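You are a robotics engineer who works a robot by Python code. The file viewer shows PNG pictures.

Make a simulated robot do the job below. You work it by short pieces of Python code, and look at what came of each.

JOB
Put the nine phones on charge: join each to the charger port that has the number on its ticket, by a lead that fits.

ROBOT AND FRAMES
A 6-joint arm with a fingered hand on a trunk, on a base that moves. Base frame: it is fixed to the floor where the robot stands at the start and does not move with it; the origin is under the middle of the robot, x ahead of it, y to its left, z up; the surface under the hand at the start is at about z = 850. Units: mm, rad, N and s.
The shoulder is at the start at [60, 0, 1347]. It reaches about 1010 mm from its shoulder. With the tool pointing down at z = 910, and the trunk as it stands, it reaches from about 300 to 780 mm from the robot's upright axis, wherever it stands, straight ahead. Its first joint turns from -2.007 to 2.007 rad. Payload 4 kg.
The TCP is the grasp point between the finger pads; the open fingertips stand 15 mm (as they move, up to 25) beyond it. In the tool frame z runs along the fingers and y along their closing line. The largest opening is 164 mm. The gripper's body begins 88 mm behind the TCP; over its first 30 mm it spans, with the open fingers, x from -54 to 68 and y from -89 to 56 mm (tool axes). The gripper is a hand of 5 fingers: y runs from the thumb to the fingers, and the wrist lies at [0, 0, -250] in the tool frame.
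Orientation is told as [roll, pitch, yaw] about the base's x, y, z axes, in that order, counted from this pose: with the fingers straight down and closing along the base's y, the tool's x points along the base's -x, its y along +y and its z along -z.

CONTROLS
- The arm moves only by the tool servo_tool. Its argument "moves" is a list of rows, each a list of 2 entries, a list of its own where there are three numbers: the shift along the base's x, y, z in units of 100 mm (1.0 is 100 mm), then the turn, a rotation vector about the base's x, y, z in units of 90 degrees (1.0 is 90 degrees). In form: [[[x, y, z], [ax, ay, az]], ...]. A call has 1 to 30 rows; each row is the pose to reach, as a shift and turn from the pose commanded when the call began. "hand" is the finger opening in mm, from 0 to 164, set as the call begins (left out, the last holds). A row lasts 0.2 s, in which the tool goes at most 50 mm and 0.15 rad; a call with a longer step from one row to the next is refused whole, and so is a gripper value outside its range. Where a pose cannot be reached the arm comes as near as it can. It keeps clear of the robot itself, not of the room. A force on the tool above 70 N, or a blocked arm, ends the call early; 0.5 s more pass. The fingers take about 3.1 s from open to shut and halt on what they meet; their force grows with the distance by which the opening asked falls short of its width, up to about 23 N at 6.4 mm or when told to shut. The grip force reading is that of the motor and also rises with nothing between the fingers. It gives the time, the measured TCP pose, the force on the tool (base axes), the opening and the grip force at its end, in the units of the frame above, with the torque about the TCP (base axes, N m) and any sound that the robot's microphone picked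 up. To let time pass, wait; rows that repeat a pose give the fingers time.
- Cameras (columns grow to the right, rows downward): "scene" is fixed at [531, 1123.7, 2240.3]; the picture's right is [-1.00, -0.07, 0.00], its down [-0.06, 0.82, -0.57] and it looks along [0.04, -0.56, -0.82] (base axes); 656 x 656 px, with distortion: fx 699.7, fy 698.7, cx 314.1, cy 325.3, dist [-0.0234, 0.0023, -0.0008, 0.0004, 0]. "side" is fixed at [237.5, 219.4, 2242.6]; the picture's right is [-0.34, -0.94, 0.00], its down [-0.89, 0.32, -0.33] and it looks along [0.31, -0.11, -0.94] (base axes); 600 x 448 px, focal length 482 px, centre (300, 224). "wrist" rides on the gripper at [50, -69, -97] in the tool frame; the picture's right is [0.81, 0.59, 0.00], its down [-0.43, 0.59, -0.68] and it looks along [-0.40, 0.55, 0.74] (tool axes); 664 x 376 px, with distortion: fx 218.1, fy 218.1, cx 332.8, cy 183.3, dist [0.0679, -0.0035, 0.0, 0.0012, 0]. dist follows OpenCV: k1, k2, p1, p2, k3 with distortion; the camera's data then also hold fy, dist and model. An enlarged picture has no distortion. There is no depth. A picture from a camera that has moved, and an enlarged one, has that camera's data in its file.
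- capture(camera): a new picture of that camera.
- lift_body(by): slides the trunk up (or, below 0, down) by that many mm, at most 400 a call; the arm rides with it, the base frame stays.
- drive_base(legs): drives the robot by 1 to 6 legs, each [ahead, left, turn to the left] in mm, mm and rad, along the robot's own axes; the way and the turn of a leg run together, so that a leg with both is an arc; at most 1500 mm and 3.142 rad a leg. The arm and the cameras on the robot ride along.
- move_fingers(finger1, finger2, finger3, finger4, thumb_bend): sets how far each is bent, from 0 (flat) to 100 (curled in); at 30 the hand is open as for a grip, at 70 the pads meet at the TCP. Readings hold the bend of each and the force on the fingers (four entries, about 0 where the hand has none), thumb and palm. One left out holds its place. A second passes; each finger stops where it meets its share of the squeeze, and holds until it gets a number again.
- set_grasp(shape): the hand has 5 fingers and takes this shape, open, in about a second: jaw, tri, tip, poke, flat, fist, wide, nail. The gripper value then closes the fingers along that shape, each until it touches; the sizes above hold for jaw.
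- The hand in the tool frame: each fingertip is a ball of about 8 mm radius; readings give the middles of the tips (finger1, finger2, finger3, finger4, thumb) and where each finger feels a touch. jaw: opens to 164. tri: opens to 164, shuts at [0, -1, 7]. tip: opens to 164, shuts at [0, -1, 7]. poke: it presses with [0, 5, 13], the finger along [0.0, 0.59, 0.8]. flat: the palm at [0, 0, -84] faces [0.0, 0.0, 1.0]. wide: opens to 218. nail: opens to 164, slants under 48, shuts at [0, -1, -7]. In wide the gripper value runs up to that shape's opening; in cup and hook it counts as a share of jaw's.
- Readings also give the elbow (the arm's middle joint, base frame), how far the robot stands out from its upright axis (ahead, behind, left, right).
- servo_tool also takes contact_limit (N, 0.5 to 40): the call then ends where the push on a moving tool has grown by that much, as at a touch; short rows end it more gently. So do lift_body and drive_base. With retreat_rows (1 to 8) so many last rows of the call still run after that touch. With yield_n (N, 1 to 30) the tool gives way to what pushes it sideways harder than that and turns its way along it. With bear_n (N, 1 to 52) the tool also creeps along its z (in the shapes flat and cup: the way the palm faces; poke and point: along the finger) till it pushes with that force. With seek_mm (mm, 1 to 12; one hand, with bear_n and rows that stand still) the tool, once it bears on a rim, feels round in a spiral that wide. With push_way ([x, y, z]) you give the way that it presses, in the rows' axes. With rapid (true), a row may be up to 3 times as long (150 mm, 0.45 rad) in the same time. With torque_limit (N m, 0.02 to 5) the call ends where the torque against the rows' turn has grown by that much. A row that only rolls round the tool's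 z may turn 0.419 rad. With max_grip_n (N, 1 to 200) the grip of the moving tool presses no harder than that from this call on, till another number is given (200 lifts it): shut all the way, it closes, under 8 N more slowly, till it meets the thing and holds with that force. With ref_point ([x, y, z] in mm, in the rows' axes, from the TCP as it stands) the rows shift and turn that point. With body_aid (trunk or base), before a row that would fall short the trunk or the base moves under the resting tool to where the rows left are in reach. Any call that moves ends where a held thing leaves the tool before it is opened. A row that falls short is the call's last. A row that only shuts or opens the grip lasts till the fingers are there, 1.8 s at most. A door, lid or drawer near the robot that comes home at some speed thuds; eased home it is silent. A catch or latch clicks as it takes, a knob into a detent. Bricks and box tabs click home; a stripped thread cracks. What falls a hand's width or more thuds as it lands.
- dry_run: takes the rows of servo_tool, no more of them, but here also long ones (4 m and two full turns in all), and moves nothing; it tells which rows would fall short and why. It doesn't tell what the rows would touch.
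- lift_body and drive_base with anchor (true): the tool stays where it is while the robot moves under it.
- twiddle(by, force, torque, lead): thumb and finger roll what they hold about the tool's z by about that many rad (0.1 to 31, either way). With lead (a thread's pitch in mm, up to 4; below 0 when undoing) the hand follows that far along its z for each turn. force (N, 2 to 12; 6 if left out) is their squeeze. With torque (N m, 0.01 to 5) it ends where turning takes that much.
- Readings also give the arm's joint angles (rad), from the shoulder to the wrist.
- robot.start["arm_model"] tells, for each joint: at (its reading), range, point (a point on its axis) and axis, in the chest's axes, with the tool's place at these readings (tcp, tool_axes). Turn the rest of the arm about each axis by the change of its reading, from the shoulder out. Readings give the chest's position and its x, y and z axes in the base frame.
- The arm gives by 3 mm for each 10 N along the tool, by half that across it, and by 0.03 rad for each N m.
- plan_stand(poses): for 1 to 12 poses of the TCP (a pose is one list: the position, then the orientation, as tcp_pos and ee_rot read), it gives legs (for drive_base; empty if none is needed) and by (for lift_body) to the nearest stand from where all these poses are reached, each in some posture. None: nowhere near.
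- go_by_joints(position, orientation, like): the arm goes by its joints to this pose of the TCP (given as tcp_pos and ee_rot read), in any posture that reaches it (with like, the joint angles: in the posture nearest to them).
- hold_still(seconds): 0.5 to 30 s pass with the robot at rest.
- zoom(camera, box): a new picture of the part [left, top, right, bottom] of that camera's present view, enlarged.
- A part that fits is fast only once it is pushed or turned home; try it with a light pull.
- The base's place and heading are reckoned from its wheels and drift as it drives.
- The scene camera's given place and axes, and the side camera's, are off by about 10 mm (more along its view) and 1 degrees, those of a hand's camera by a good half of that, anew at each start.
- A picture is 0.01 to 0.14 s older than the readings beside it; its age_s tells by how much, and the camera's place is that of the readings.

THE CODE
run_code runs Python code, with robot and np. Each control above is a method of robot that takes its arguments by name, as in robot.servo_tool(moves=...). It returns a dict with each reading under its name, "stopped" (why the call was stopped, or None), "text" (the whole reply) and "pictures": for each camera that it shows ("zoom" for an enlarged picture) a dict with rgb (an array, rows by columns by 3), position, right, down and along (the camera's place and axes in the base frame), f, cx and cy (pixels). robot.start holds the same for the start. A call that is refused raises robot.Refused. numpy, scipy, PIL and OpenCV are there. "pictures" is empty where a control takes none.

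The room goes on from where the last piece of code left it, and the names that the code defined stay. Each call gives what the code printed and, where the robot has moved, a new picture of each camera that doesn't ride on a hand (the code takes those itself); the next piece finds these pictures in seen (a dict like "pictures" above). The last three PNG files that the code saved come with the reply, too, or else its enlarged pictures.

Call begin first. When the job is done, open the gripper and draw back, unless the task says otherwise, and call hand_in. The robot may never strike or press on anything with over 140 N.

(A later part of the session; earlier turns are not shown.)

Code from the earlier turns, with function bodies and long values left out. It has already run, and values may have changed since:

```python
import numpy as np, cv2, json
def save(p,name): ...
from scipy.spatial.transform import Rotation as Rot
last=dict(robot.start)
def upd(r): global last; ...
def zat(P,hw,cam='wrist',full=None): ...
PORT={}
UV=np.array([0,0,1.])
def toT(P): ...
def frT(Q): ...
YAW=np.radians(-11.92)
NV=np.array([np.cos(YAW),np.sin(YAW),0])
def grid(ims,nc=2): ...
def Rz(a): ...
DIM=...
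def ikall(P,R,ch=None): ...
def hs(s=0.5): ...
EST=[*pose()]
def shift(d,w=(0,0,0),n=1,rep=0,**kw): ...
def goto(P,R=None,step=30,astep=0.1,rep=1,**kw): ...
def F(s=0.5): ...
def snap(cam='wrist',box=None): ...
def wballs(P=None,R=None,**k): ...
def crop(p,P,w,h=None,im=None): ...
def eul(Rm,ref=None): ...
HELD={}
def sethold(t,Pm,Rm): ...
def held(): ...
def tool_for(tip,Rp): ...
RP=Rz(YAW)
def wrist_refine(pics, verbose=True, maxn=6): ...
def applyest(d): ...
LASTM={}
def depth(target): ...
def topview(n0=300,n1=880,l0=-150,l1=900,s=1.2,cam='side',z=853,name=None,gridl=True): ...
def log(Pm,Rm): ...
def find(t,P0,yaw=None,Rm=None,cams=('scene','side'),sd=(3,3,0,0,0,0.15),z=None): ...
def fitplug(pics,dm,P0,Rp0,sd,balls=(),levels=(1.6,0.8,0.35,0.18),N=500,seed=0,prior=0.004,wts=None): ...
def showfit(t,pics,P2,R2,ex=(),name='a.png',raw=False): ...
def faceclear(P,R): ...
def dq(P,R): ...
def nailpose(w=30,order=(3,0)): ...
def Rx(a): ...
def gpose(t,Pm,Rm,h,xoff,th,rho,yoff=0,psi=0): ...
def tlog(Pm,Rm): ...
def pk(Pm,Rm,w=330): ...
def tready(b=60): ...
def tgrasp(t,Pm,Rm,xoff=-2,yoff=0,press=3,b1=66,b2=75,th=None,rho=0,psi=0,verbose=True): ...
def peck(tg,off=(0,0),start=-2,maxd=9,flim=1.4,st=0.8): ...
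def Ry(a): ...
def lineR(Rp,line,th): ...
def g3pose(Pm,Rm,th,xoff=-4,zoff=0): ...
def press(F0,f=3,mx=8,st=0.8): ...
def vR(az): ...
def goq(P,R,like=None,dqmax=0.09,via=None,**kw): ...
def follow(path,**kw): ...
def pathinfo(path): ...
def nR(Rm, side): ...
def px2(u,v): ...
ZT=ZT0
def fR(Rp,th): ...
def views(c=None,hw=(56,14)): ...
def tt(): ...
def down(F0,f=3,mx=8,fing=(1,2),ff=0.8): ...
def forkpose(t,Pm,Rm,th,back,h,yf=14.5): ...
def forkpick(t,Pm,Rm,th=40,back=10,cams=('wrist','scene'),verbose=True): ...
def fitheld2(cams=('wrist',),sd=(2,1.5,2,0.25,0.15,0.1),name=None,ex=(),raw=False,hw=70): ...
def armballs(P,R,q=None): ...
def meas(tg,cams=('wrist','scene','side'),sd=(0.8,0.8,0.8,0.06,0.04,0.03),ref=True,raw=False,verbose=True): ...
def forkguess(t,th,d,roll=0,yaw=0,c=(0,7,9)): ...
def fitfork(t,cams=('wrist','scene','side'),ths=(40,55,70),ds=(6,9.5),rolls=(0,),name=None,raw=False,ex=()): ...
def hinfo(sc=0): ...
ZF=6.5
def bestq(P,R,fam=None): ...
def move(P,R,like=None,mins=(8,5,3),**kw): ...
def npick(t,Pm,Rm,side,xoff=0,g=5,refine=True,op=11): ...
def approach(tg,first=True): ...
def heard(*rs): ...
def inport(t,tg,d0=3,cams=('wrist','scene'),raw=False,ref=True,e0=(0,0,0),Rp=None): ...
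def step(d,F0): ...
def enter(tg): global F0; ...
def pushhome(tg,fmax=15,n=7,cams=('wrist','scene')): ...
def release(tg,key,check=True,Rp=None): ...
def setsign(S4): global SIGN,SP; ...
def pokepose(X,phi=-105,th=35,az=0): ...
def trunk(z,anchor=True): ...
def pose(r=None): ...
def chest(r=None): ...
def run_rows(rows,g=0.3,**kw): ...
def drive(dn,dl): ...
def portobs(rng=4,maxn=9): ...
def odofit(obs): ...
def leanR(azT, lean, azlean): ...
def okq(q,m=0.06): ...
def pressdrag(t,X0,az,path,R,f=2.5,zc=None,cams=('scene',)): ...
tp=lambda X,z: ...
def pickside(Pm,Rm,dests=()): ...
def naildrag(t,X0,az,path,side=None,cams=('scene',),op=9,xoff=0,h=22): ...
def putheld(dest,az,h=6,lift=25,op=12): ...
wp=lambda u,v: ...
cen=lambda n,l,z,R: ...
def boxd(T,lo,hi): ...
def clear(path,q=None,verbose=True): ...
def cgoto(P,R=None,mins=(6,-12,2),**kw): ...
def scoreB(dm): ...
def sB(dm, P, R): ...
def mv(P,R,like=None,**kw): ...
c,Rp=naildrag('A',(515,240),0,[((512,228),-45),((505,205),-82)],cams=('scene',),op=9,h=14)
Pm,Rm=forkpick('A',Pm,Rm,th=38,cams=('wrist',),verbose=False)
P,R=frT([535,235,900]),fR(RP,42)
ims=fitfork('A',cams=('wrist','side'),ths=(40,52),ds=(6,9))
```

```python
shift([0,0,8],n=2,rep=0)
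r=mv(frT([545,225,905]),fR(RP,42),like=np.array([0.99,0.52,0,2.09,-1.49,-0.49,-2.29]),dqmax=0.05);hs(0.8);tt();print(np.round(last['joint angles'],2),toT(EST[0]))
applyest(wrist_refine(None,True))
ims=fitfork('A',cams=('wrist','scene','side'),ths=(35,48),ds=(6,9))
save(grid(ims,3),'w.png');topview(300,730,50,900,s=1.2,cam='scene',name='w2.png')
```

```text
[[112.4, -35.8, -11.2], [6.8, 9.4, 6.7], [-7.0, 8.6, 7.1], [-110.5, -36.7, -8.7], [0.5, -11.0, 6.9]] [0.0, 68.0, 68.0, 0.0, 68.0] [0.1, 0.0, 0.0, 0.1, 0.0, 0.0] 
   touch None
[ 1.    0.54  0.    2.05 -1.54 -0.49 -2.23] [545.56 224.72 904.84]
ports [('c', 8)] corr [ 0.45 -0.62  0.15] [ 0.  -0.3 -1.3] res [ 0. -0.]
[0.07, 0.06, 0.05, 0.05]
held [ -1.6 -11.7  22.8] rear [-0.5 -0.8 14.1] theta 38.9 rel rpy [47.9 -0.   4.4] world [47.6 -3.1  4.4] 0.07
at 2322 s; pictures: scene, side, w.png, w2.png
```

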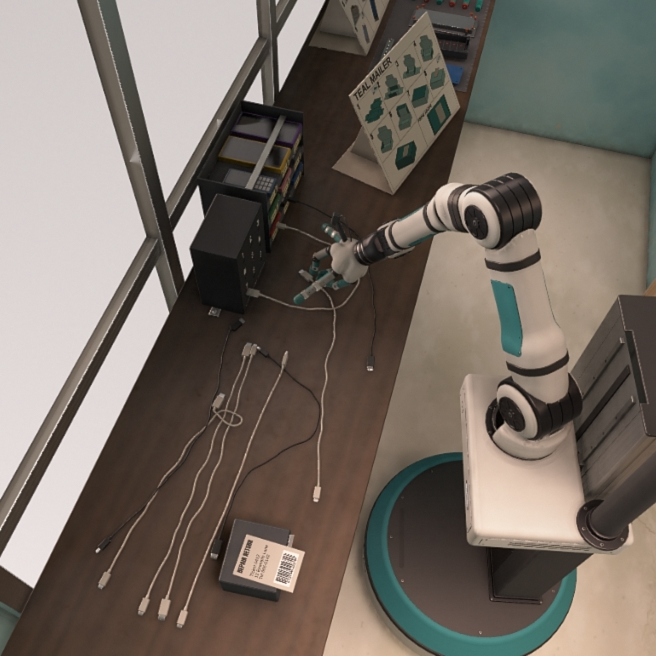

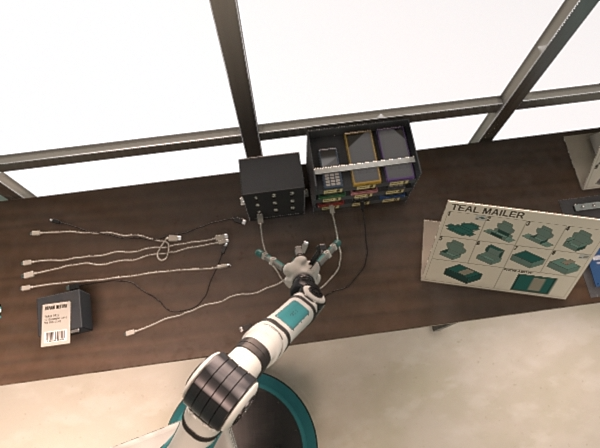

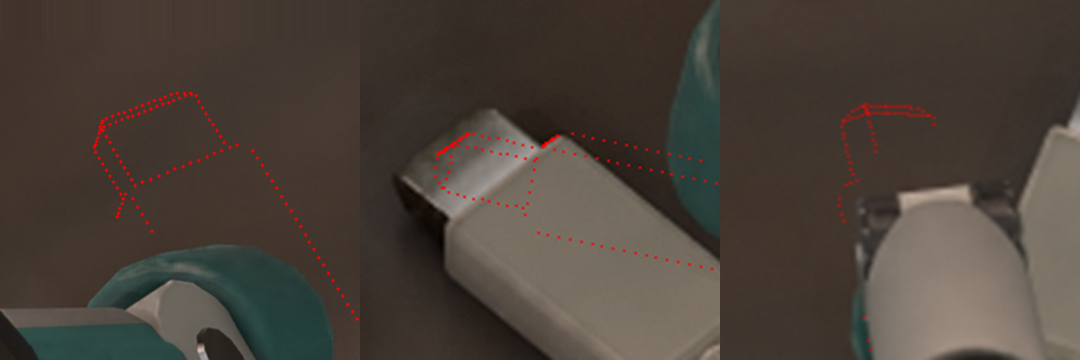

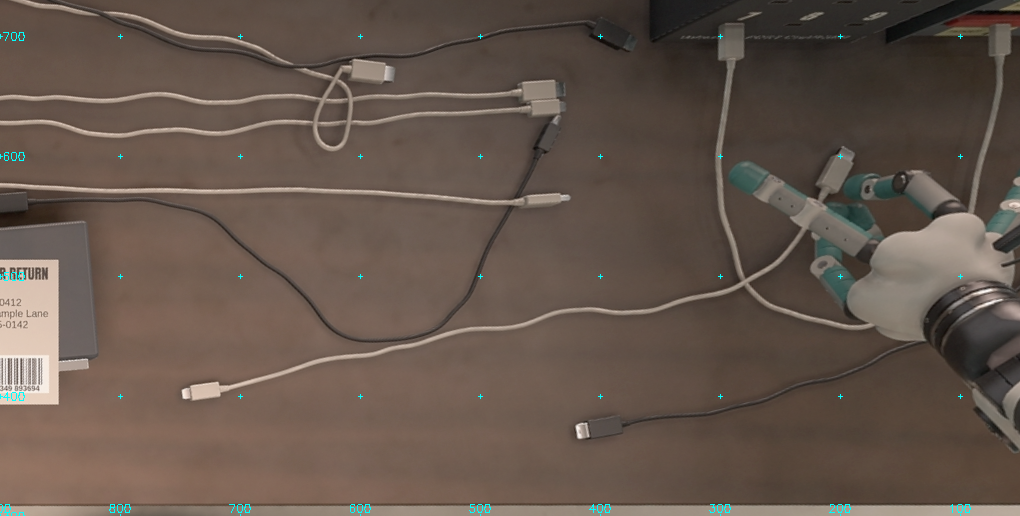

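```python
HELD.clear();shift([0,0,25],n=2,rep=1,hand=19);hs()
Pm,Rm,ims=find('A',frT([585,205,854]),yaw=YAW-0.45,cams=('scene','wrist'),sd=(4,4,0,0,0,0.15))
for az in(-27,-20,-15,-10,-5,0):
  for th in (30,40,50):
    P,R=forkpose('A',Pm,RP@Rz(np.radians(az)),th,10,11);print(az,th,[q.round(2).tolist() for q in ikall(P,R)])
save(grid(ims,2),'w.png')
```

```text
find A [583.78 205.3  854.  ] [  0.    0.  -28.8] 0.48
-27 30 [[0.81, 0.6, 0.0, 1.92, -2.58, -0.11, -0.66], [0.81, 0.6, 0.0, 1.92, 0.56, 0.11, 2.48]]
-27 40 [[0.82, 0.59, 0.0, 2.04, -0.42, -0.2, -2.83], [0.82, 0.59, 0.0, 2.04, 2.72, 0.2, 0.31]]
-27 50 []
-20 30 [[0.85, 0.61, 0.0, 1.91, -2.27, -0.18, -1.11], [0.85, 0.61, 0.0, 1.91, 0.88, 0.18, 2.03]]
-20 40 [[0.87, 0.6, 0.0, 2.03, -0.88, -0.25, -2.51], [0.87, 0.6, 0.0, 2.03, 2.26, 0.25, 0.63]]
-20 50 [[0.89, 0.62, 0.0, 2.11, -0.53, -0.5, -2.88], [0.89, 0.62, 0.0, 2.11, 2.62, 0.5, 0.26]]
-15 30 [[0.87, 0.62, 0.0, 1.9, -2.19, -0.23, -1.28], [0.87, 0.62, 0.0, 1.9, 0.95, 0.23, 1.86]]
-15 40 [[0.9, 0.61, 0.0, 2.01, -1.12, -0.29, -2.36], [0.9, 0.61, 0.0, 2.01, 2.02, 0.29, 0.78]]
-15 50 [[0.93, 0.63, 0.0, 2.09, -0.73, -0.52, -2.78], [0.93, 0.63, 0.0, 2.09, 2.41, 0.52, 0.36]]
-10 30 [[0.89, 0.63, 0.0, 1.88, -2.17, -0.29, -1.39], [0.89, 0.63, 0.0, 1.88, 0.97, 0.29, 1.75]]
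-10 40 [[0.93, 0.62, 0.0, 1.98, -1.32, -0.34, -2.26], [0.93, 0.62, 0.0, 1.98, 1.82, 0.34, 0.88]]
-10 50 [[0.97, 0.65, 0.0, 2.06, -0.92, -0.55, -2.69], [0.97, 0.65, 0.0, 2.06, 2.22, 0.55, 0.45]]
-5 30 [[0.91, 0.64, 0.0, 1.86, -2.17, -0.35, -1.48], [0.91, 0.64, 0.0, 1.86, 0.97, 0.35, 1.66]]
-5 40 [[0.96, 0.63, 0.0, 1.96, -1.48, -0.4, -2.19], [0.96, 0.63, 0.0, 1.96, 1.66, 0.4, 0.95]]
-5 50 [[1.0, 0.66, 0.0, 2.03, -1.1, -0.58, -2.61], [1.0, 0.66, 0.0, 2.03, 2.04, 0.58, 0.53]]
0 30 [[0.93, 0.65, 0.0, 1.83, -2.19, -0.41, -1.55], [0.93, 0.65, 0.0, 1.83, 0.95, 0.41, 1.59]]
0 40 [[0.98, 0.65, 0.0, 1.92, -1.62, -0.46, -2.15], [0.98, 0.65, 0.0, 1.92, 1.53, 0.46, 0.99]]
0 50 [[1.03, 0.68, 0.0, 1.99, -1.26, -0.62, -2.54], [1.03, 0.68, 0.0, 1.99, 1.88, 0.62, 0.6]]
at 2323 s; pictures: scene, side, w.png
```

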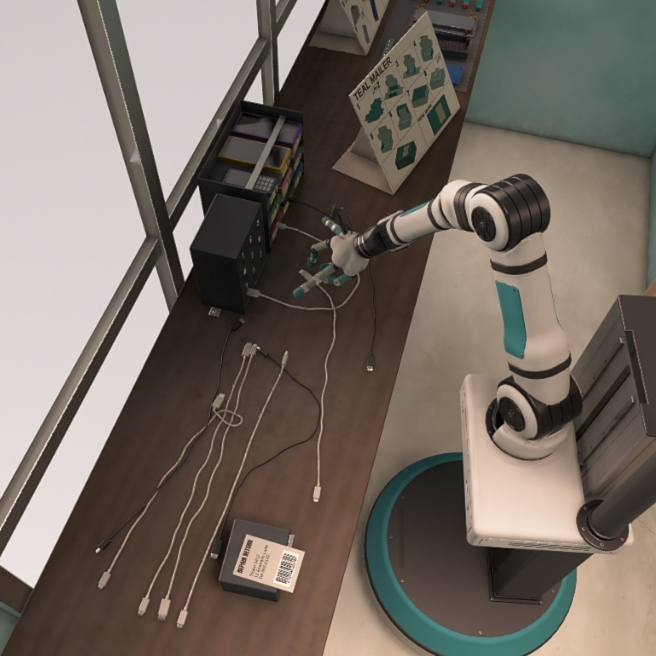

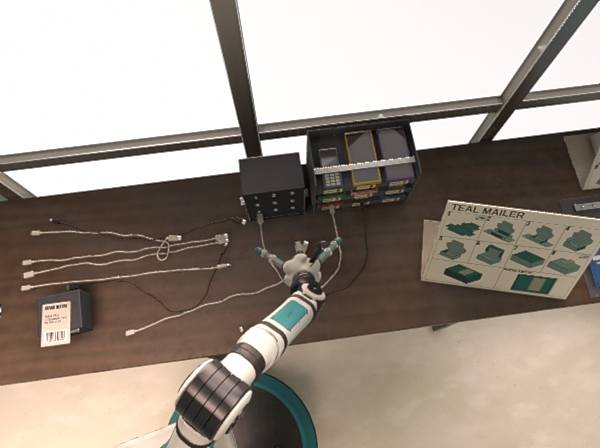

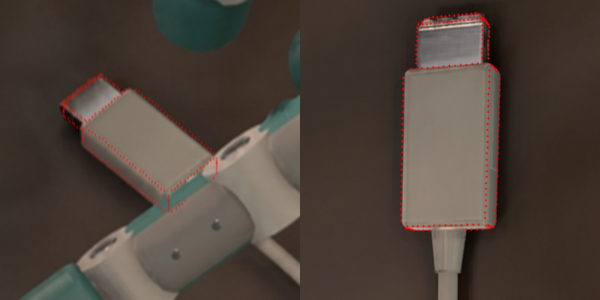

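```python
def forkpose(t,Pm,Rm,th,back,h,yf=14.5,dy=0):
    R=fR(Rm@Rz(np.radians(dy)),th);C=Pm-Rm[:,0]*(DIM[t]['L']/2+back);C[2]=ZT+h
    return C-R@[0,yf,ZF],R
def forkpick(t,Pm,Rm,th=40,back=10,cams=('wrist',),verbose=False,dy=0):
    shift([0,0,0],rep=0,hand=19,max_grip_n=5)
    P,R=forkpose(t,Pm,Rm,th,back,24,dy=dy);cgoto(P,R,step=20);hs()
    Pm,Rm,ims=find(t,Pm,Rm=Rm,cams=cams,sd=(2,2,0,0,0,0.05));LASTM['pick']=ims
    P,R=forkpose(t,Pm,Rm,th,back,11,dy=dy);goto(P,R,step=8,g=0.2);F0=F()
    down(F0,mx=10)
    if verbose: log(Pm,Rm)
    for w in(15,11,6):
        shift([0,0,-0.8],rep=1,hand=w,g=0.1);hs();down(F0,3,3)
        if verbose or w==6: log(Pm,Rm)
    sethold(t,Pm,Rm);return Pm,Rm
PIN=np.array([0,8,10.])
def slide(X,az,th,dz=0,step=6,astep=0.04):
    # move the pinch point along the table to X=(n,l), hand heading az
    c=EST[0]+EST[1]@PIN;R=fR(RP@Rz(np.radians(az)),th);C=frT([X[0],X[1],c[2]+dz]);R0=EST[1].copy();w=Rot.from_matrix(R@R0.T).as_rotvec()
    n=int(max(2,np.linalg.norm(C-c)/step,np.linalg.norm(w)/astep))+1;path=[]
    for k in range(1,n+1):
        Rk=Rot.from_rotvec(w*k/n).as_matrix()@R0;path.append((c+(C-c)*k/n-Rk@PIN,Rk))
    m=clear(path[::3]+path[-1:],verbose=False)
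    if m[0]<6 or m[2]<2: raise RuntimeError('too close %s'%m)
    r=follow(path);hs();print('slide',toT(EST[0]+EST[1]@PIN).round(1),last['finger forces'][:5]);return r
Pm,Rm=forkpick('A',Pm,Rm,th=38,dy=9)
shift([0,0,3],rep=1)
slide((555,225),0,38);slide((540,265),8,38);tt()
applyest(wrist_refine(None,True))
ims=fitfork('A',cams=('wrist','scene'),ths=(35,48),ds=(6,9))
save(grid(ims,2),'w.png');topview(300,730,50,900,s=1.2,cam='scene',name='w2.png')
```

```text
find A [583.3  205.95 854.  ] [  0.    0.  -28.8] 0.61
b [69.0, 69.0, 68.0] f [2.5, 3.4, 0.1] tips [[-18.3, -5.7, 2.3], [-20.5, 8.3, 2.3], [-5.2, 4.0, 13.1]] touch [[-20.0, -5.1, -5.4], [-22.8, 7.2, -6.2], None] F [0.4 0.7 5.2]
slide [554.4 225.  856.7] [0.0, 0.8, 1.3, 0.0, 0.1]
slide [539.7 264.7 856.6] [0.0, 1.2, 1.0, 0.0, 0.0]
[[112.7, -37.2, -11.2], [5.4, 9.6, 7.0], [-7.0, 9.0, 6.9], [-110.7, -35.5, -8.8], [-0.4, -10.0, 6.1]] [0.0, 68.0, 68.0, 0.0, 68.0] [0.0, 1.2, 1.0, 0.0, 0.0, 0.0] 
   touch [None, [4.9, 16.3, 12.4], [-6.0, 16.1, 12.3], None, None]
ports [] corr [0. 0. 0.] [0. 0. 0.] res []
[0.4, 0.21, 0.2, 0.19]
held [  5.8 -10.3  25.1] rear [ 2.1  1.9 19.3] theta 25.5 rel rpy [ -2.9  -0.  -15.3] world [  0.3 -12.1  -7.8] 0.45
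at 2355 s; pictures: scene, side, w.png, w2.png
```

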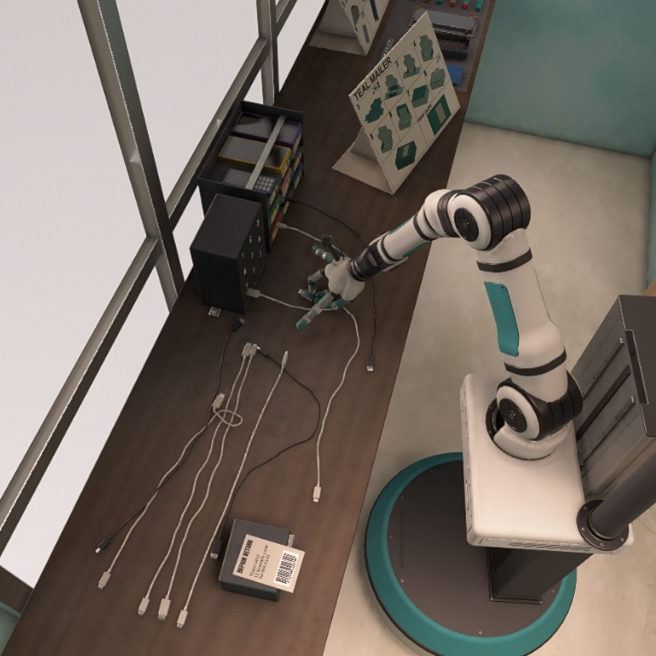

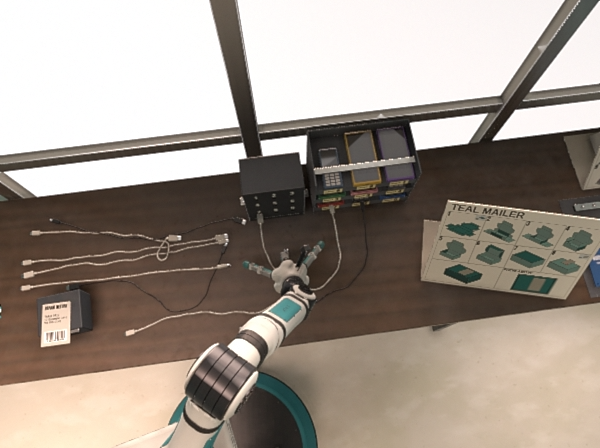

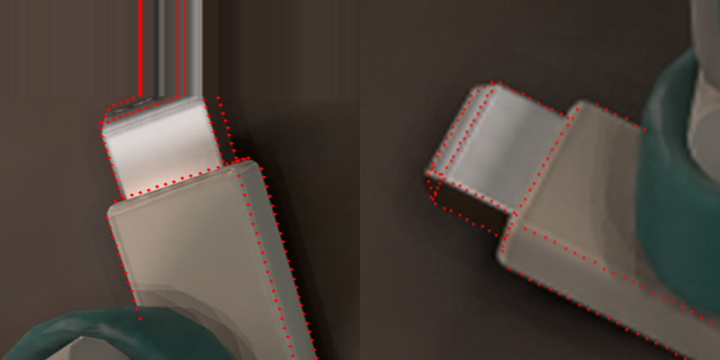

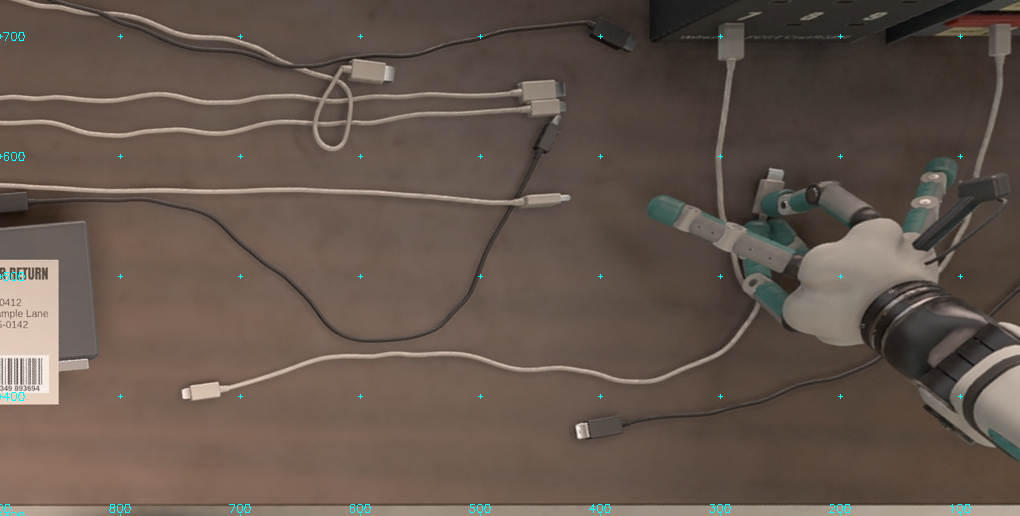

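```python
def letgo():
    Pm,Rm=held();t=HELD['t'];F0=F();down(F0,f=2,mx=8,ff=9)
    shift([0,0,0],rep=2,hand=19);shift([0,0,14],n=2,rep=1);hs();HELD.clear()
    yaw=np.arctan2(Rm[1,0],Rm[0,0])
    Pm,Rm,ims=find(t,Pm,yaw=yaw,cams=('wrist',),sd=(4,4,0,0,0,0.2));return Pm,Rm,ims
Pm,Rm,ims=letgo()
Pm,Rm=forkpick('A',Pm,Rm,th=38)
shift([0,0,20],n=4,rep=1);hs();tt()
tg=PORT[8]
cgoto(frT([600,274,915]),fR(RP,44),step=8,astep=0.04);hs();tt()
applyest(wrist_refine(None,True))
ims2=fitfork('A',cams=('wrist','scene'),ths=(38,50),ds=(6,9))
save(grid(ims2,2),'w.png');save(grid(ims+LASTM['pick'],2),'w2.png')
```

```text
find A [563.94 256.88 854.  ] [ 0.   0.  18.7] 0.5
find A [563.34 257.3  854.  ] [ 0.   0.  18.5] 0.57
b [68.0, 68.0, 69.0] f [1.5, 1.9, 0.0] tips [[-18.2, -6.7, 4.2], [-18.0, 7.0, 4.2], [-2.7, -0.7, 16.1]] touch [[-17.6, -4.2, -2.4], [-20.2, 5.4, -4.4], None] F [-0.1 -0.4  2.1]
[[112.0, -36.7, -9.9], [7.3, 8.9, 7.3], [-6.9, 8.5, 6.1], [-113.2, -37.3, -11.4], [0.4, -11.4, 6.8]] [0.0, 69.0, 69.0, 0.0, 69.0] [0.0, 0.7, 0.1, 0.1, 0.0, 0.0] 
   touch [None, [0.4, 9.1, 11.5], None, None, None]
[[112.0, -36.7, -9.9], [6.7, 8.9, 7.1], [-6.6, 8.8, 7.4], [-113.2, -37.3, -11.4], [0.4, -11.4, 6.8]] [0.0, 68.0, 69.0, 0.0, 69.0] [0.0, 1.2, 0.5, 0.0, 0.0, 0.0] 
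   touch [None, [1.2, 10.8, 12.9], [-1.5, 9.0, 11.3], None, None]
ports [('c', 8), ('c', 4)] corr [ 1.62  0.3  -0.09] [ 1.3  0.8 -0.8] res [-0.  0.  0. -0.]
[0.39, 0.39, 0.23, 0.17]
held [ 0.4 -3.3 31.6] rear [-0.2  5.6 20.9] theta 50.1 rel rpy [-7.8 -0.  -2.7] world [-7.9  6.2 -2.9] 0.44
at 2384 s; pictures: scene, side, w.png, w2.png
```

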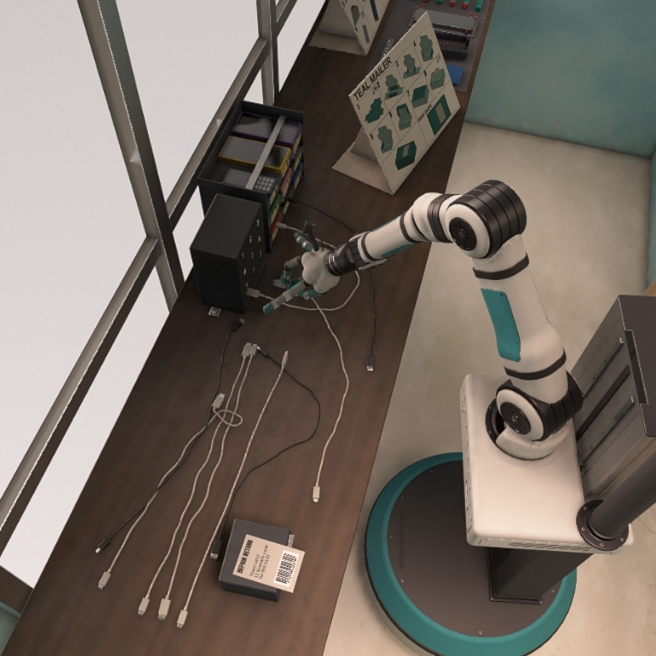

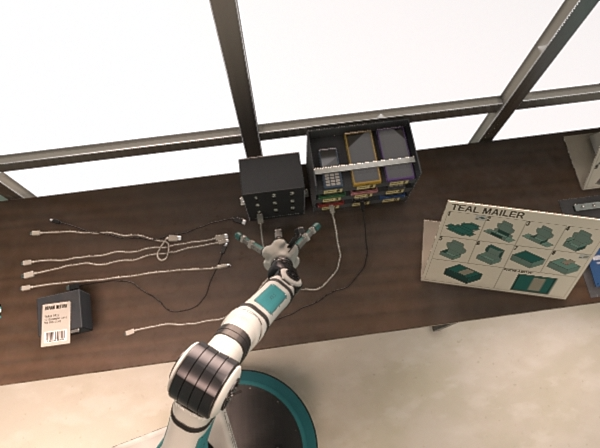

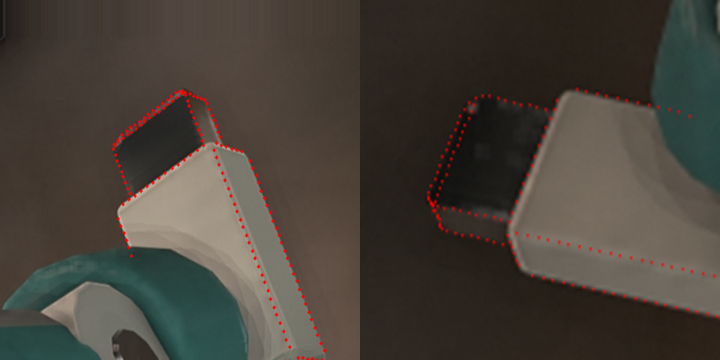

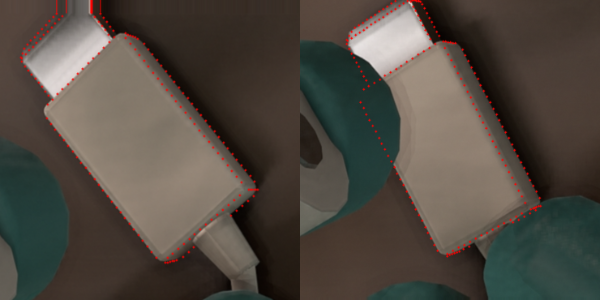

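```python
def toport(tg):
    P,R=tool_for(tg-18*NV+2*UV,RP);cgoto(P,R,step=8,astep=0.04);hs(0.8)
    ims=meas(tg,cams=('wrist','scene'),sd=(1.2,1,1.5,0.12,0.1,0.06));hinfo();tt()
    if LASTM['sc']<0.22 or max(last['finger forces'][1:3])<0.15: print('bad hold');return False,ims
    ims=approach(tg,first=False)
    for k in range(3):
        hs(0.5);ims=meas(tg,cams=('wrist','scene'),verbose=False);d=depth(tg)
        if np.abs(d[1:]).max()<0.9: break
        shift(frT([0,-d[1]*0.7,-d[2]*0.7]),rep=1,g=0.0)
    ok=np.abs(d[1:]).max()<1.2 and np.abs(eul(held()[1])).max()<5 and LASTM['sc']>0.22
    if ok: ims=ims+enter(tg);d=depth(tg);ok=d[0]>=1 and np.abs(d[1:]).max()<1.5
    return ok,ims
ok,ims=toport(tg);print(ok);tt()
save(grid(ims,2),'w.png')
```

```text
ports [('c', 8), ('c', 5), ('c', 9), ('c', 4)] corr [ 0.11 -1.14  0.04] [ 0.9 -0.2 -2. ] res [-0. -0.  0.  0.  0.  0. -0. -0.]
tip [-18.63  -1.82   4.1 ] rpy [ 1.7 -1.1  0.1] sc 0.45 held [ 0.8 -3.9 30.7]
held [ 0.8 -3.9 30.7] rear [ 0.2  5.3 20.1] theta 49.2 rel rpy [-6.1 -0.  -2.3] world [ 1.7 -1.1  0.1] 0
[[112.0, -36.7, -9.9], [6.1, 8.9, 7.0], [-6.9, 8.7, 5.6], [-113.2, -37.3, -11.4], [0.4, -11.4, 6.8]] [0.0, 69.0, 69.0, 0.0, 69.0] [0.1, 1.2, 0.8, 0.0, 0.0, 0.1] 
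   touch [None, [1.1, 10.2, 12.5], [-2.1, 8.9, 14.4], None, None]
tip [-2.61  1.59 -1.57] rpy [-0.1  1.5 -0.4] sc 0.45 held [ 0.2 -3.2 31.6]
tip [-1.94  0.15  0.06] rpy [0.8 2.  0. ] sc 0.45 held [ 0.2 -3.3 31.6]
tip [-0.72 -1.89  0.34] rpy [-2.5  1.4 -0.8] sc 0.45 held [ 1.4 -3.7 31.3]
tip [-0.72 -0.62 -2.24] rpy [-2.8  3.1 -2.2] sc 0.44 held [ 1.  -2.6 32.7]
tip [-0.83 -0.45  7.3 ] rpy [-7.5 -5.5 -1.9] sc 0.44 held [ 1.1 -5.8 30.2]
False
[[112.0, -36.7, -9.9], [6.2, 9.7, 6.5], [-5.8, 8.2, 6.3], [-113.2, -37.3, -11.4], [0.4, -11.4, 6.8]] [0.0, 69.0, 69.0, 0.0, 69.0] [0.0, 0.8, 0.1, 0.0, 0.0, 0.0] 
   touch [None, [2.4, 9.2, 12.5], None, None, None]
at 2395 s; pictures: scene, side, w.png
```

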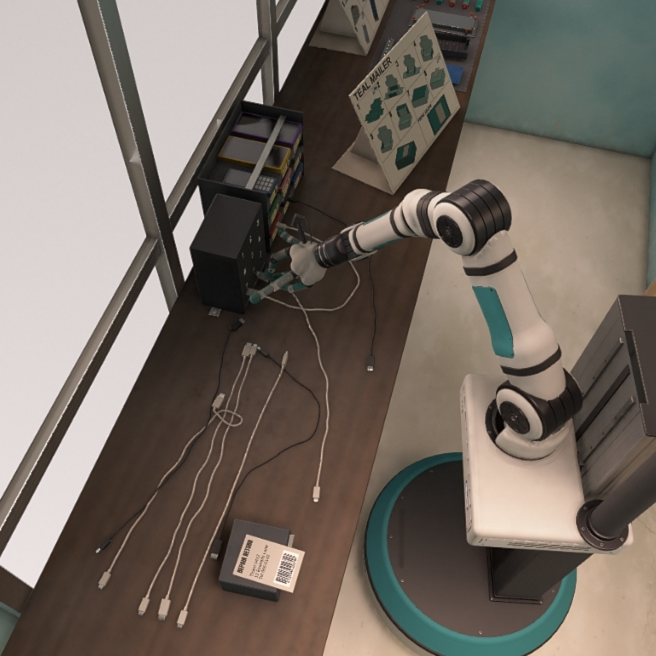

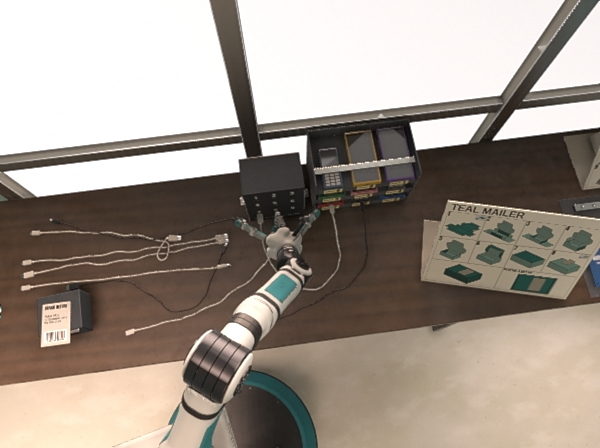

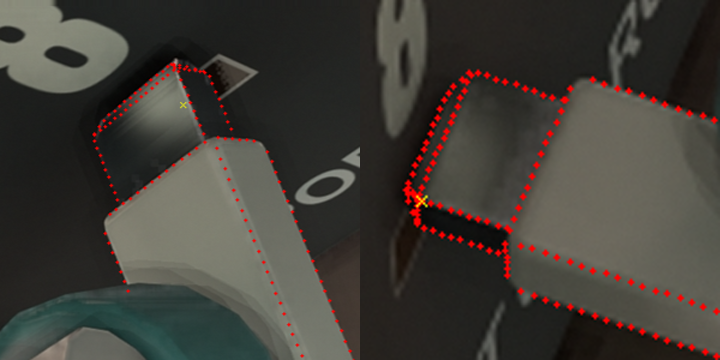

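```python
shift(frT([-4,0,-2]),n=2,rep=1,g=0);hs(1.0)
ims=meas(tg,cams=('wrist','scene'),sd=(1.2,1,1.5,0.12,0.1,0.06));hinfo();tt()
hs(2.0)
ims+=meas(tg,cams=('wrist','scene'),sd=(1.2,1,1.5,0.12,0.1,0.06));hinfo();tt()
save(grid(ims,2),'w.png')
```

```text
ports [('c', 8), ('c', 5), ('c', 9), ('c', 4)] corr [ 0.01  0.14 -0.03] [ 0.1 -0.2  0.3] res [ 0. -0.  0.  0. -0.  0. -0.  0.]
tip [-9.3  -0.44  0.94] rpy [ -9.5 -10.8  -4.2] sc 0.12 held [ 0.6 -2.1 28. ]
held [ 0.6 -2.1 28. ] rear [-0.7  8.9 19.4] theta 38.1 rel rpy [-17.   -0.   -5.2] world [ -9.5 -10.8  -4.2] 0
[[112.0, -36.7, -9.9], [6.8, 8.8, 5.8], [-5.2, 8.9, 7.1], [-113.2, -37.3, -11.4], [0.4, -11.4, 6.8]] [0.0, 69.0, 69.0, 0.0, 69.0] [0.1, 0.0, 0.0, 0.0, 0.0, 0.1] 
   touch None
ports [('c', 8), ('c', 5), ('c', 9), ('c', 4)] corr [ 0.   -0.    0.01] [-0.1 -0.1  0.1] res [ 0. -0. -0. -0. -0.  0. -0.  0.]
tip [-9.88  1.5   3.75] rpy [-10.5 -10.2  -4.3] sc 0.15 held [-1.8 -3.8 25.8]
held [-1.8 -3.8 25.8] rear [-3.1  7.  17. ] theta 38.7 rel rpy [-18.   -0.   -5.4] world [-10.5 -10.2  -4.3] 0
[[112.0, -36.7, -9.9], [6.8, 8.8, 5.8], [-5.2, 8.9, 7.1], [-113.2, -37.3, -11.4], [0.4, -11.4, 6.8]] [0.0, 69.0, 69.0, 0.0, 69.0] [0.0, 0.0, 0.0, 0.1, 0.0, 0.1] 
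   touch None
at 2399 s; pictures: scene, side, w.png
```

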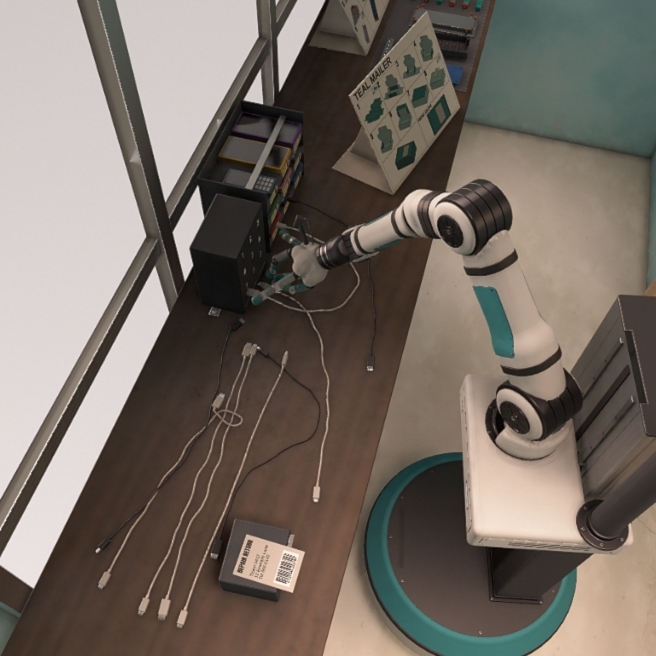

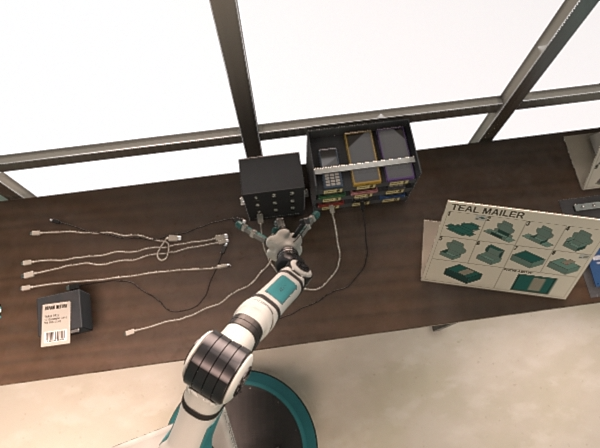

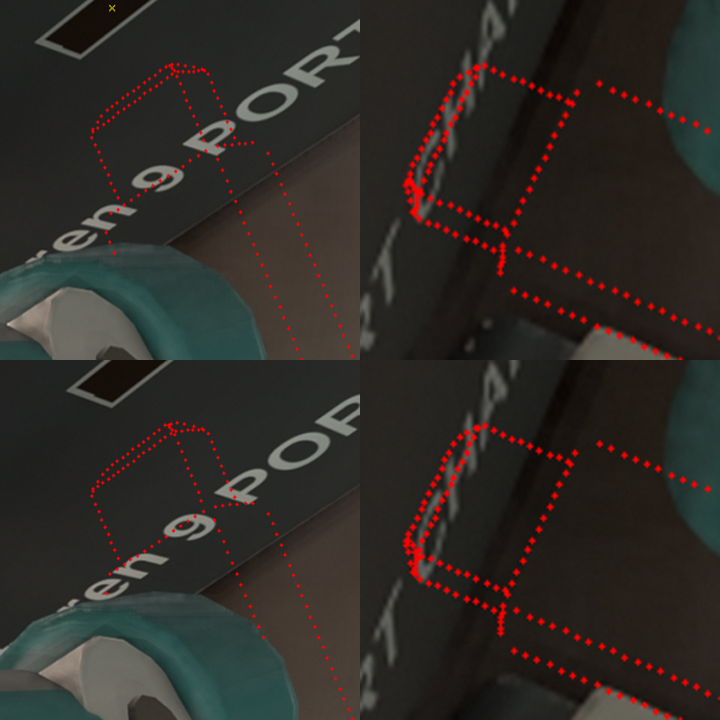

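```python
HELD.clear();cgoto(frT([590,274,950]),fR(RP,42),step=15,hand=19);hs()
a=topview(480,730,150,400,s=2.5,cam='scene');b=snap('wrist')['rgb']
save(a,'w.png');save(b,'w2.png')
```

```text
at 2401 s; pictures: scene, side, w.png, w2.png
```

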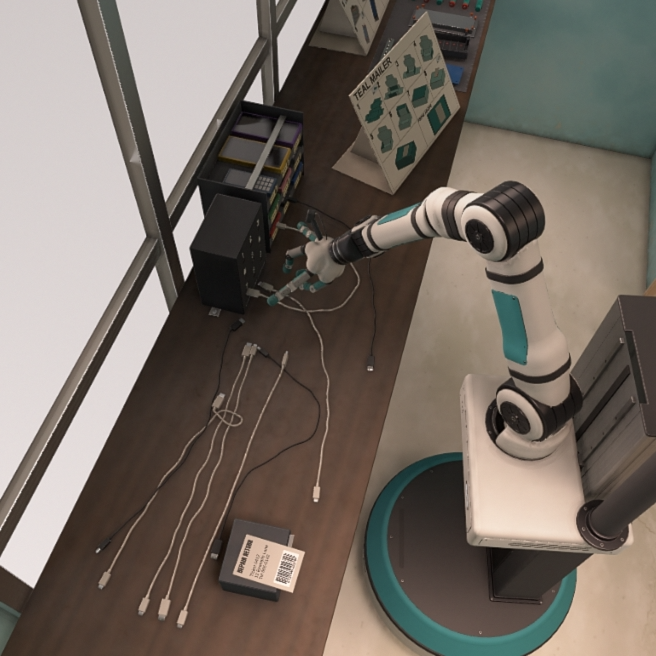

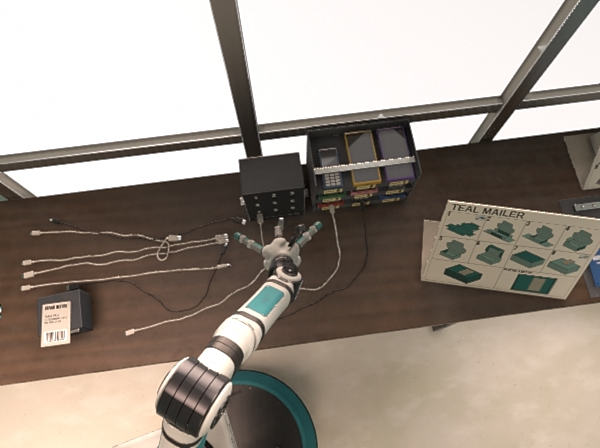

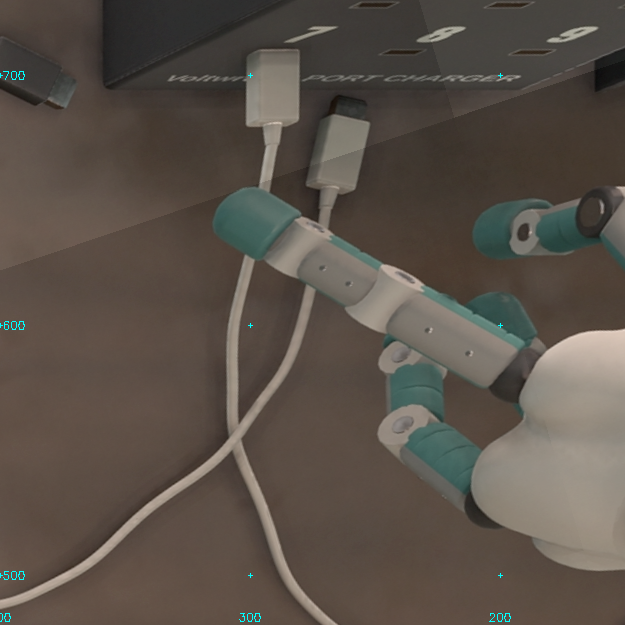

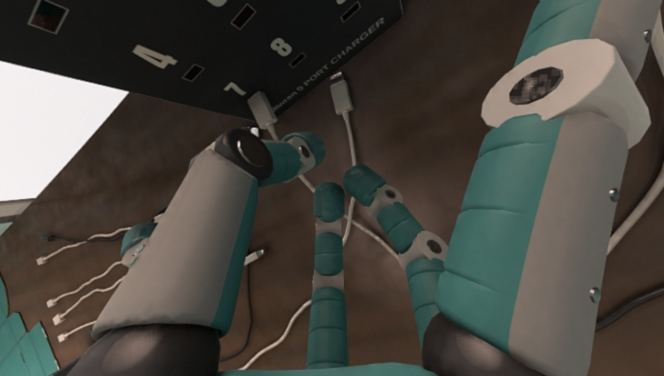

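```python
def down(F0,f=3,mx=8,fing=(1,2),ff=0.8):
    for i in range(mx):
        Fm=F()-F0
        if min(last['finger forces'][k] for k in fing)>ff and Fm[2]>1 or Fm[2]>f: break
        shift([0,0,-0.8],rep=1,g=0.1)
def forkpick(t,Pm,Rm,th=40,back=10,cams=('wrist',),verbose=False,dy=0,f=3):
    shift([0,0,0],rep=0,hand=19,max_grip_n=5)
    P,R=forkpose(t,Pm,Rm,th,back,24,dy=dy);cgoto(P,R,step=20);hs()
    Pm,Rm,ims=find(t,Pm,Rm=Rm,cams=cams,sd=(2,2,0,0,0,0.05));LASTM['pick']=ims
    P,R=forkpose(t,Pm,Rm,th,back,11,dy=dy);cgoto(P,R,step=8,g=0.2);F0=F()
    down(F0,mx=10)
    if verbose: log(Pm,Rm)
    for w in(15,11,6):
        shift([0,0,-0.8],rep=1,hand=w,g=0.1);hs();down(F0,f,3 if f<=3 else 6,ff=0.8 if f<=3 else 99)
        if verbose or w==6: log(Pm,Rm)
    sethold(t,Pm,Rm);return Pm,Rm
def wfit(sd=(1,1,1,0.08,0.08,0.04),v=True):
    Pm,Rm=held();t=HELD['t'];pics=[zat(Pm+Rm[:,0]*8,60)]
    P2,R2,sc,mu=fitplug(pics,DIM[t],Pm,Rm,sd,balls=wballs()[:-2],levels=(0.7,0.4,0.25,0.18),N=300,prior=0.001);sethold(t,P2,R2)
    if v: print(last['time'],last['finger forces'][1:3],end=' ');hinfo(sc)
    return showfit(t,pics,P2,R2,(),None)
Pm,Rm,ims=find('A',frT([668,265,854]),yaw=YAW-0.2,cams=('wrist',),sd=(4,4,0,0,0,0.15))
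Pm,Rm=forkpick('A',Pm,Rm,th=40,dy=8,f=7,verbose=True)
shift([0,0,8],n=2,rep=1);hs();tt()
ims=fitfork('A',cams=('wrist',),ths=(38,50),ds=(6,9))
slide((610,268),0,40)
for k in range(5):
    ims+=wfit();hs(4)
tt();save(grid(ims,3),'w.png')
```

```text
find A [666.93 265.67 854.  ] [  0.    0.  -12.7] 0.56
find A [666.86 265.72 854.  ] [  0.    0.  -12.5] 0.47
b [66.0, 66.0, 65.0] f [1.2, 1.4, 0.1] tips [[-21.6, -9.9, 5.4], [-24.2, 10.3, 4.7], [1.7, 3.2, 24.8]] touch [[-24.2, -9.5, -4.6], [-27.0, 10.0, -4.7], None] F [-0.3 -0.2  2.3]
b [66.0, 67.0, 66.0] f [3.1, 4.4, 0.1] tips [[-20.4, -8.9, 2.9], [-23.6, 9.9, 3.4], [-0.2, 3.1, 20.4]] touch [[-23.4, -9.3, -6.1], [-25.4, 8.4, -5.0], None] F [ 0.3 -0.6  7.7]
b [71.0, 70.0, 67.0] f [8.7, 4.0, 0.0] tips [[-18.5, -6.3, 3.3], [-21.3, 9.1, 3.2], [-7.6, 1.9, 13.3]] touch [[-17.5, -5.9, -3.2], [-22.0, 6.6, -4.0], None] F [-7.3 -2.3  8.3]
b [71.0, 70.0, 67.0] f [8.7, 4.0, 0.0] tips [[-18.8, -6.4, 2.7], [-21.6, 9.0, 2.6], [-7.9, 1.8, 12.7]] touch [[-18.0, -6.1, -3.4], [-22.5, 5.9, -4.6], None] F [-6.8 -1.3  7.6]
[[98.1, -31.5, 1.1], [7.3, 9.7, 5.2], [-8.2, 8.7, 4.4], [-92.4, -30.0, 3.4], [0.4, -9.8, 4.4]] [18.0, 69.0, 69.0, 24.0, 67.0] [0.0, 2.6, 0.7, 0.1, 0.0, 0.1] 
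   touch [None, [7.1, 7.7, 13.3], [-1.6, 9.4, 8.8], None, None]
[0.57, 0.57, 0.52, 0.26]
held [ 3.6 -4.6 24. ] rear [ 1.7  4.9 13.9] theta 47.0 rel rpy [20.3 -0.  -7.5] world [ 19.1   7.1 -12.5] 0.57
slide [610.2 268.2 858. ] [0.0, 1.2, 1.2, 0.0, 0.1]
2435.4 [1.2, 1.2] held [ 2.9 -6.4 22.7] rear [ 1.1  4.6 14.2] theta 37.8 rel rpy [17.  -0.  -7.2] world [17.3 -2.1 -7.3] 0.49
2440.5 [1.3, 1.3] held [ 3.1 -6.6 22.2] rear [ 0.9  5.1 14.7] theta 33.0 rel rpy [17.3 -0.  -8.9] world [18.5 -6.9 -9. ] 0.5
2445.7 [1.3, 1.2] held [ 3.1 -6.6 22. ] rear [ 1.   4.8 14.2] theta 34.2 rel rpy [17.6 -0.  -8.5] world [18.6 -5.7 -8.6] 0.51
2450.8 [1.3, 1.2] held [ 3.2 -6.7 21.9] rear [ 1.   5.  14.5] theta 32.6 rel rpy [17.3 -0.  -9. ] world [18.6 -7.2 -9.2] 0.5
2455.8 [1.4, 1.2] held [ 3.2 -6.8 21.7] rear [ 1.2  4.6 13.8] theta 34.8 rel rpy [17.9 -0.  -8.3] world [18.7 -5.1 -8.4] 0.51
[[101.7, -33.3, -1.4], [6.3, 7.4, 5.7], [-8.0, 7.9, 5.0], [-92.4, -30.0, 3.4], [0.4, -9.8, 4.4]] [15.0, 69.0, 70.0, 24.0, 67.0] [0.0, 1.3, 1.2, 0.0, 0.1, 0.0] 
   touch [None, [0.4, 9.9, 11.2], [-2.0, 8.7, 11.8], None, None]
at 2461 s; pictures: scene, side, w.png
```

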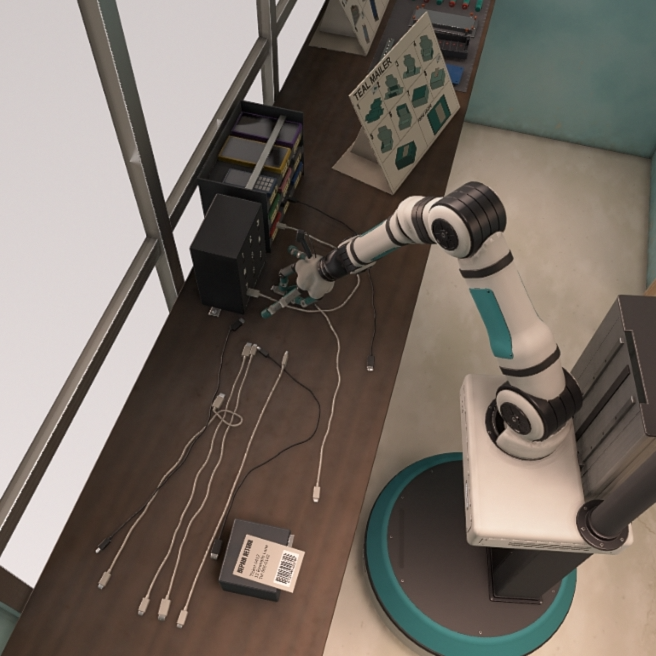

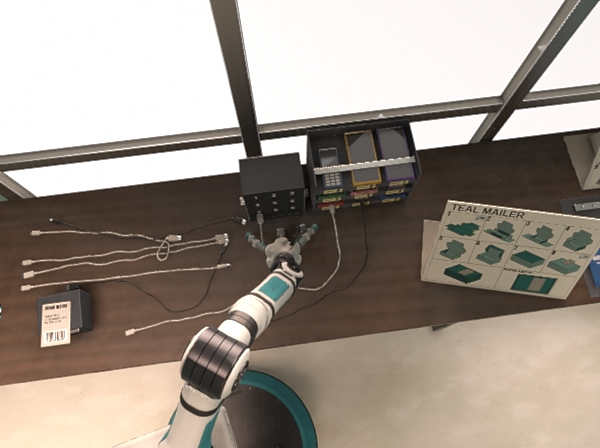

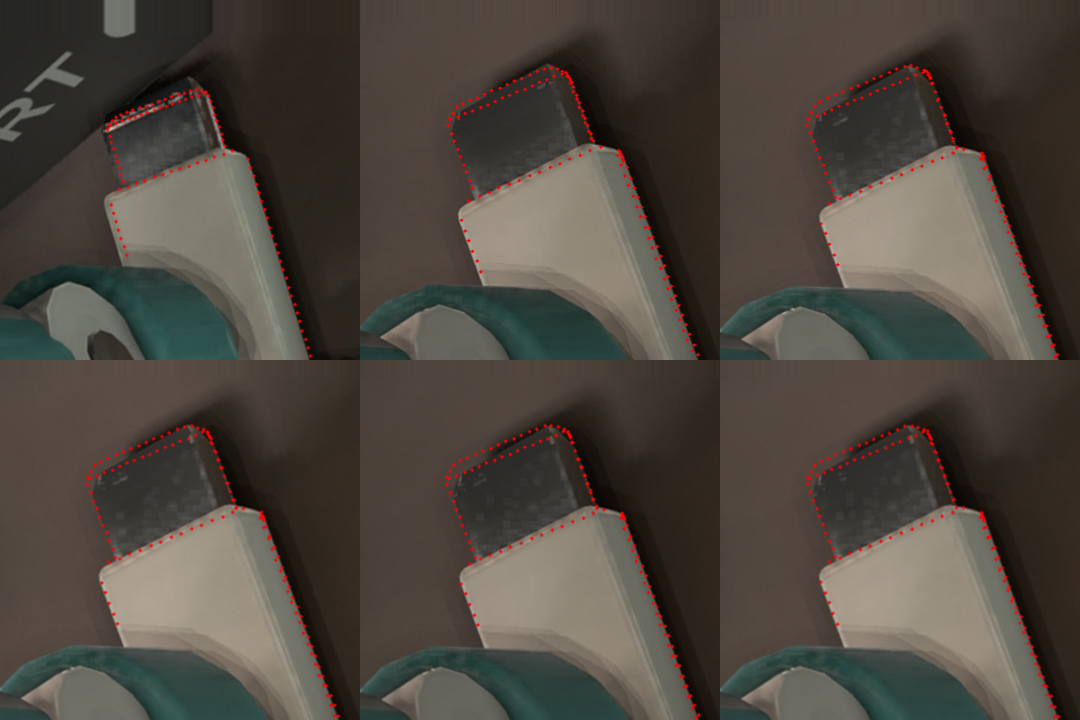

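```python
def forkpick(t,Pm,Rm,th=40,back=11,cams=('wrist',),verbose=False,dy=0,f=4.5,push=6):
    shift([0,0,0],rep=0,hand=19,max_grip_n=5)
    P,R=forkpose(t,Pm,Rm,th,back,24,dy=dy);cgoto(P,R,step=20);hs()
    Pm,Rm,ims=find(t,Pm,Rm=Rm,cams=cams,sd=(2,2,0,0,0,0.05));LASTM['pick']=ims
    P,R=forkpose(t,Pm,Rm,th,back,11,dy=dy);cgoto(P,R,step=8,g=0.2);F0=F()
    down(F0,f=1.5,mx=10,ff=0.5)
    if push: shift(Rm[:,0]*push+[0,0,0.7],n=3,rep=1,g=0.1);Pm=Pm+Rm[:,0]*max(0,push-4);hs()
    if verbose: log(Pm,Rm)
    for w in(15,11,6):
        shift([0,0,-0.8],rep=1,hand=w,g=0.1);hs();down(F0,f,4,ff=99)
        if verbose or w==6: log(Pm,Rm)
    sethold(t,Pm+Rm[:,0]*3,Rm);return Pm,Rm
def seat():
    c=(np.array(last['fingertips'][1])+np.array(last['fingertips'][2]))/2;h=HELD['R'];v=(HELD['P']-h[:,0]*DIM[HELD['t']]['L']/2-c)@h
    print('   fingers behind face %.1f, above axis %.1f, side %.1f'%(v[0],-v[2],v[1]),last['finger forces'][1:3]);return v
seat()
Pm,Rm,ims=letgo()
Pm,Rm=forkpick('A',Pm,Rm,th=42,verbose=True)
shift([0,0,12],n=3,rep=1);hs();tt()
ims+=fitfork('A',cams=('wrist',),ths=(38,50),ds=(6,9));seat()
save(grid(ims,2),'w.png')
```

```text
fingers behind face 7.6, above axis 4.6, side -2.5 [1.3, 1.2]
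find A [631.41 267.45 854.  ] [ 0.   0.  -5.2] 0.43
find A [631.44 267.26 854.  ] [ 0.   0.  -5.2] 0.53
b [65.0, 65.0, 65.0] f [0.8, 1.1, 0.0] tips [[-20.1, -10.6, 5.1], [-21.3, 9.9, 4.0], [2.3, -0.1, 25.8]] touch [[-22.6, -10.1, -4.1], [-22.1, 9.1, -3.8], None] F [-0.8 -0.   2.2]
b [67.0, 67.0, 67.0] f [2.3, 3.1, 0.0] tips [[-18.7, -9.3, 3.8], [-18.7, 8.8, 3.4], [1.7, -0.0, 21.4]] touch [[-20.9, -9.0, -4.1], [-20.9, 8.0, -4.9], None] F [-1.8  0.5  5.2]
b [68.0, 68.0, 67.0] f [3.5, 4.2, 0.1] tips [[-18.1, -7.8, 3.7], [-17.9, 7.7, 4.2], [1.1, -0.0, 18.5]] touch [[-18.6, -5.9, -4.3], [-18.6, 6.0, -4.5], None] F [-0.8  0.2  6.6]
b [68.0, 68.0, 69.0] f [3.7, 4.2, 0.0] tips [[-15.8, -7.2, 3.8], [-16.2, 7.3, 3.3], [-1.0, -1.1, 15.5]] touch [[-16.7, -5.7, -3.1], [-17.1, 4.8, -3.4], None] F [ 0.1 -0.6  4.8]
[[113.5, -36.2, -11.2], [6.3, 7.6, 5.9], [-7.6, 8.0, 5.9], [-112.1, -36.5, -11.4], [0.7, -10.9, 7.7]] [0.0, 69.0, 69.0, 0.0, 69.0] [0.0, 2.9, 2.9, 0.0, 0.1, 0.0] 
   touch [None, [1.3, 9.6, 12.6], [-2.4, 9.4, 12.7], None, None]
[0.52, 0.5, 0.43, 0.43]
held [ 1.4 -8.8 20.2] rear [ 2.2  1.7 10.9] theta 41.7 rel rpy [18.4 -0.   3.5] world [18.4 -0.1 -2.1] 0.51
   fingers behind face 7.7, above axis -1.4, side -3.1 [2.9, 2.9]
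at 2496 s; pictures: scene, side, w.png
```

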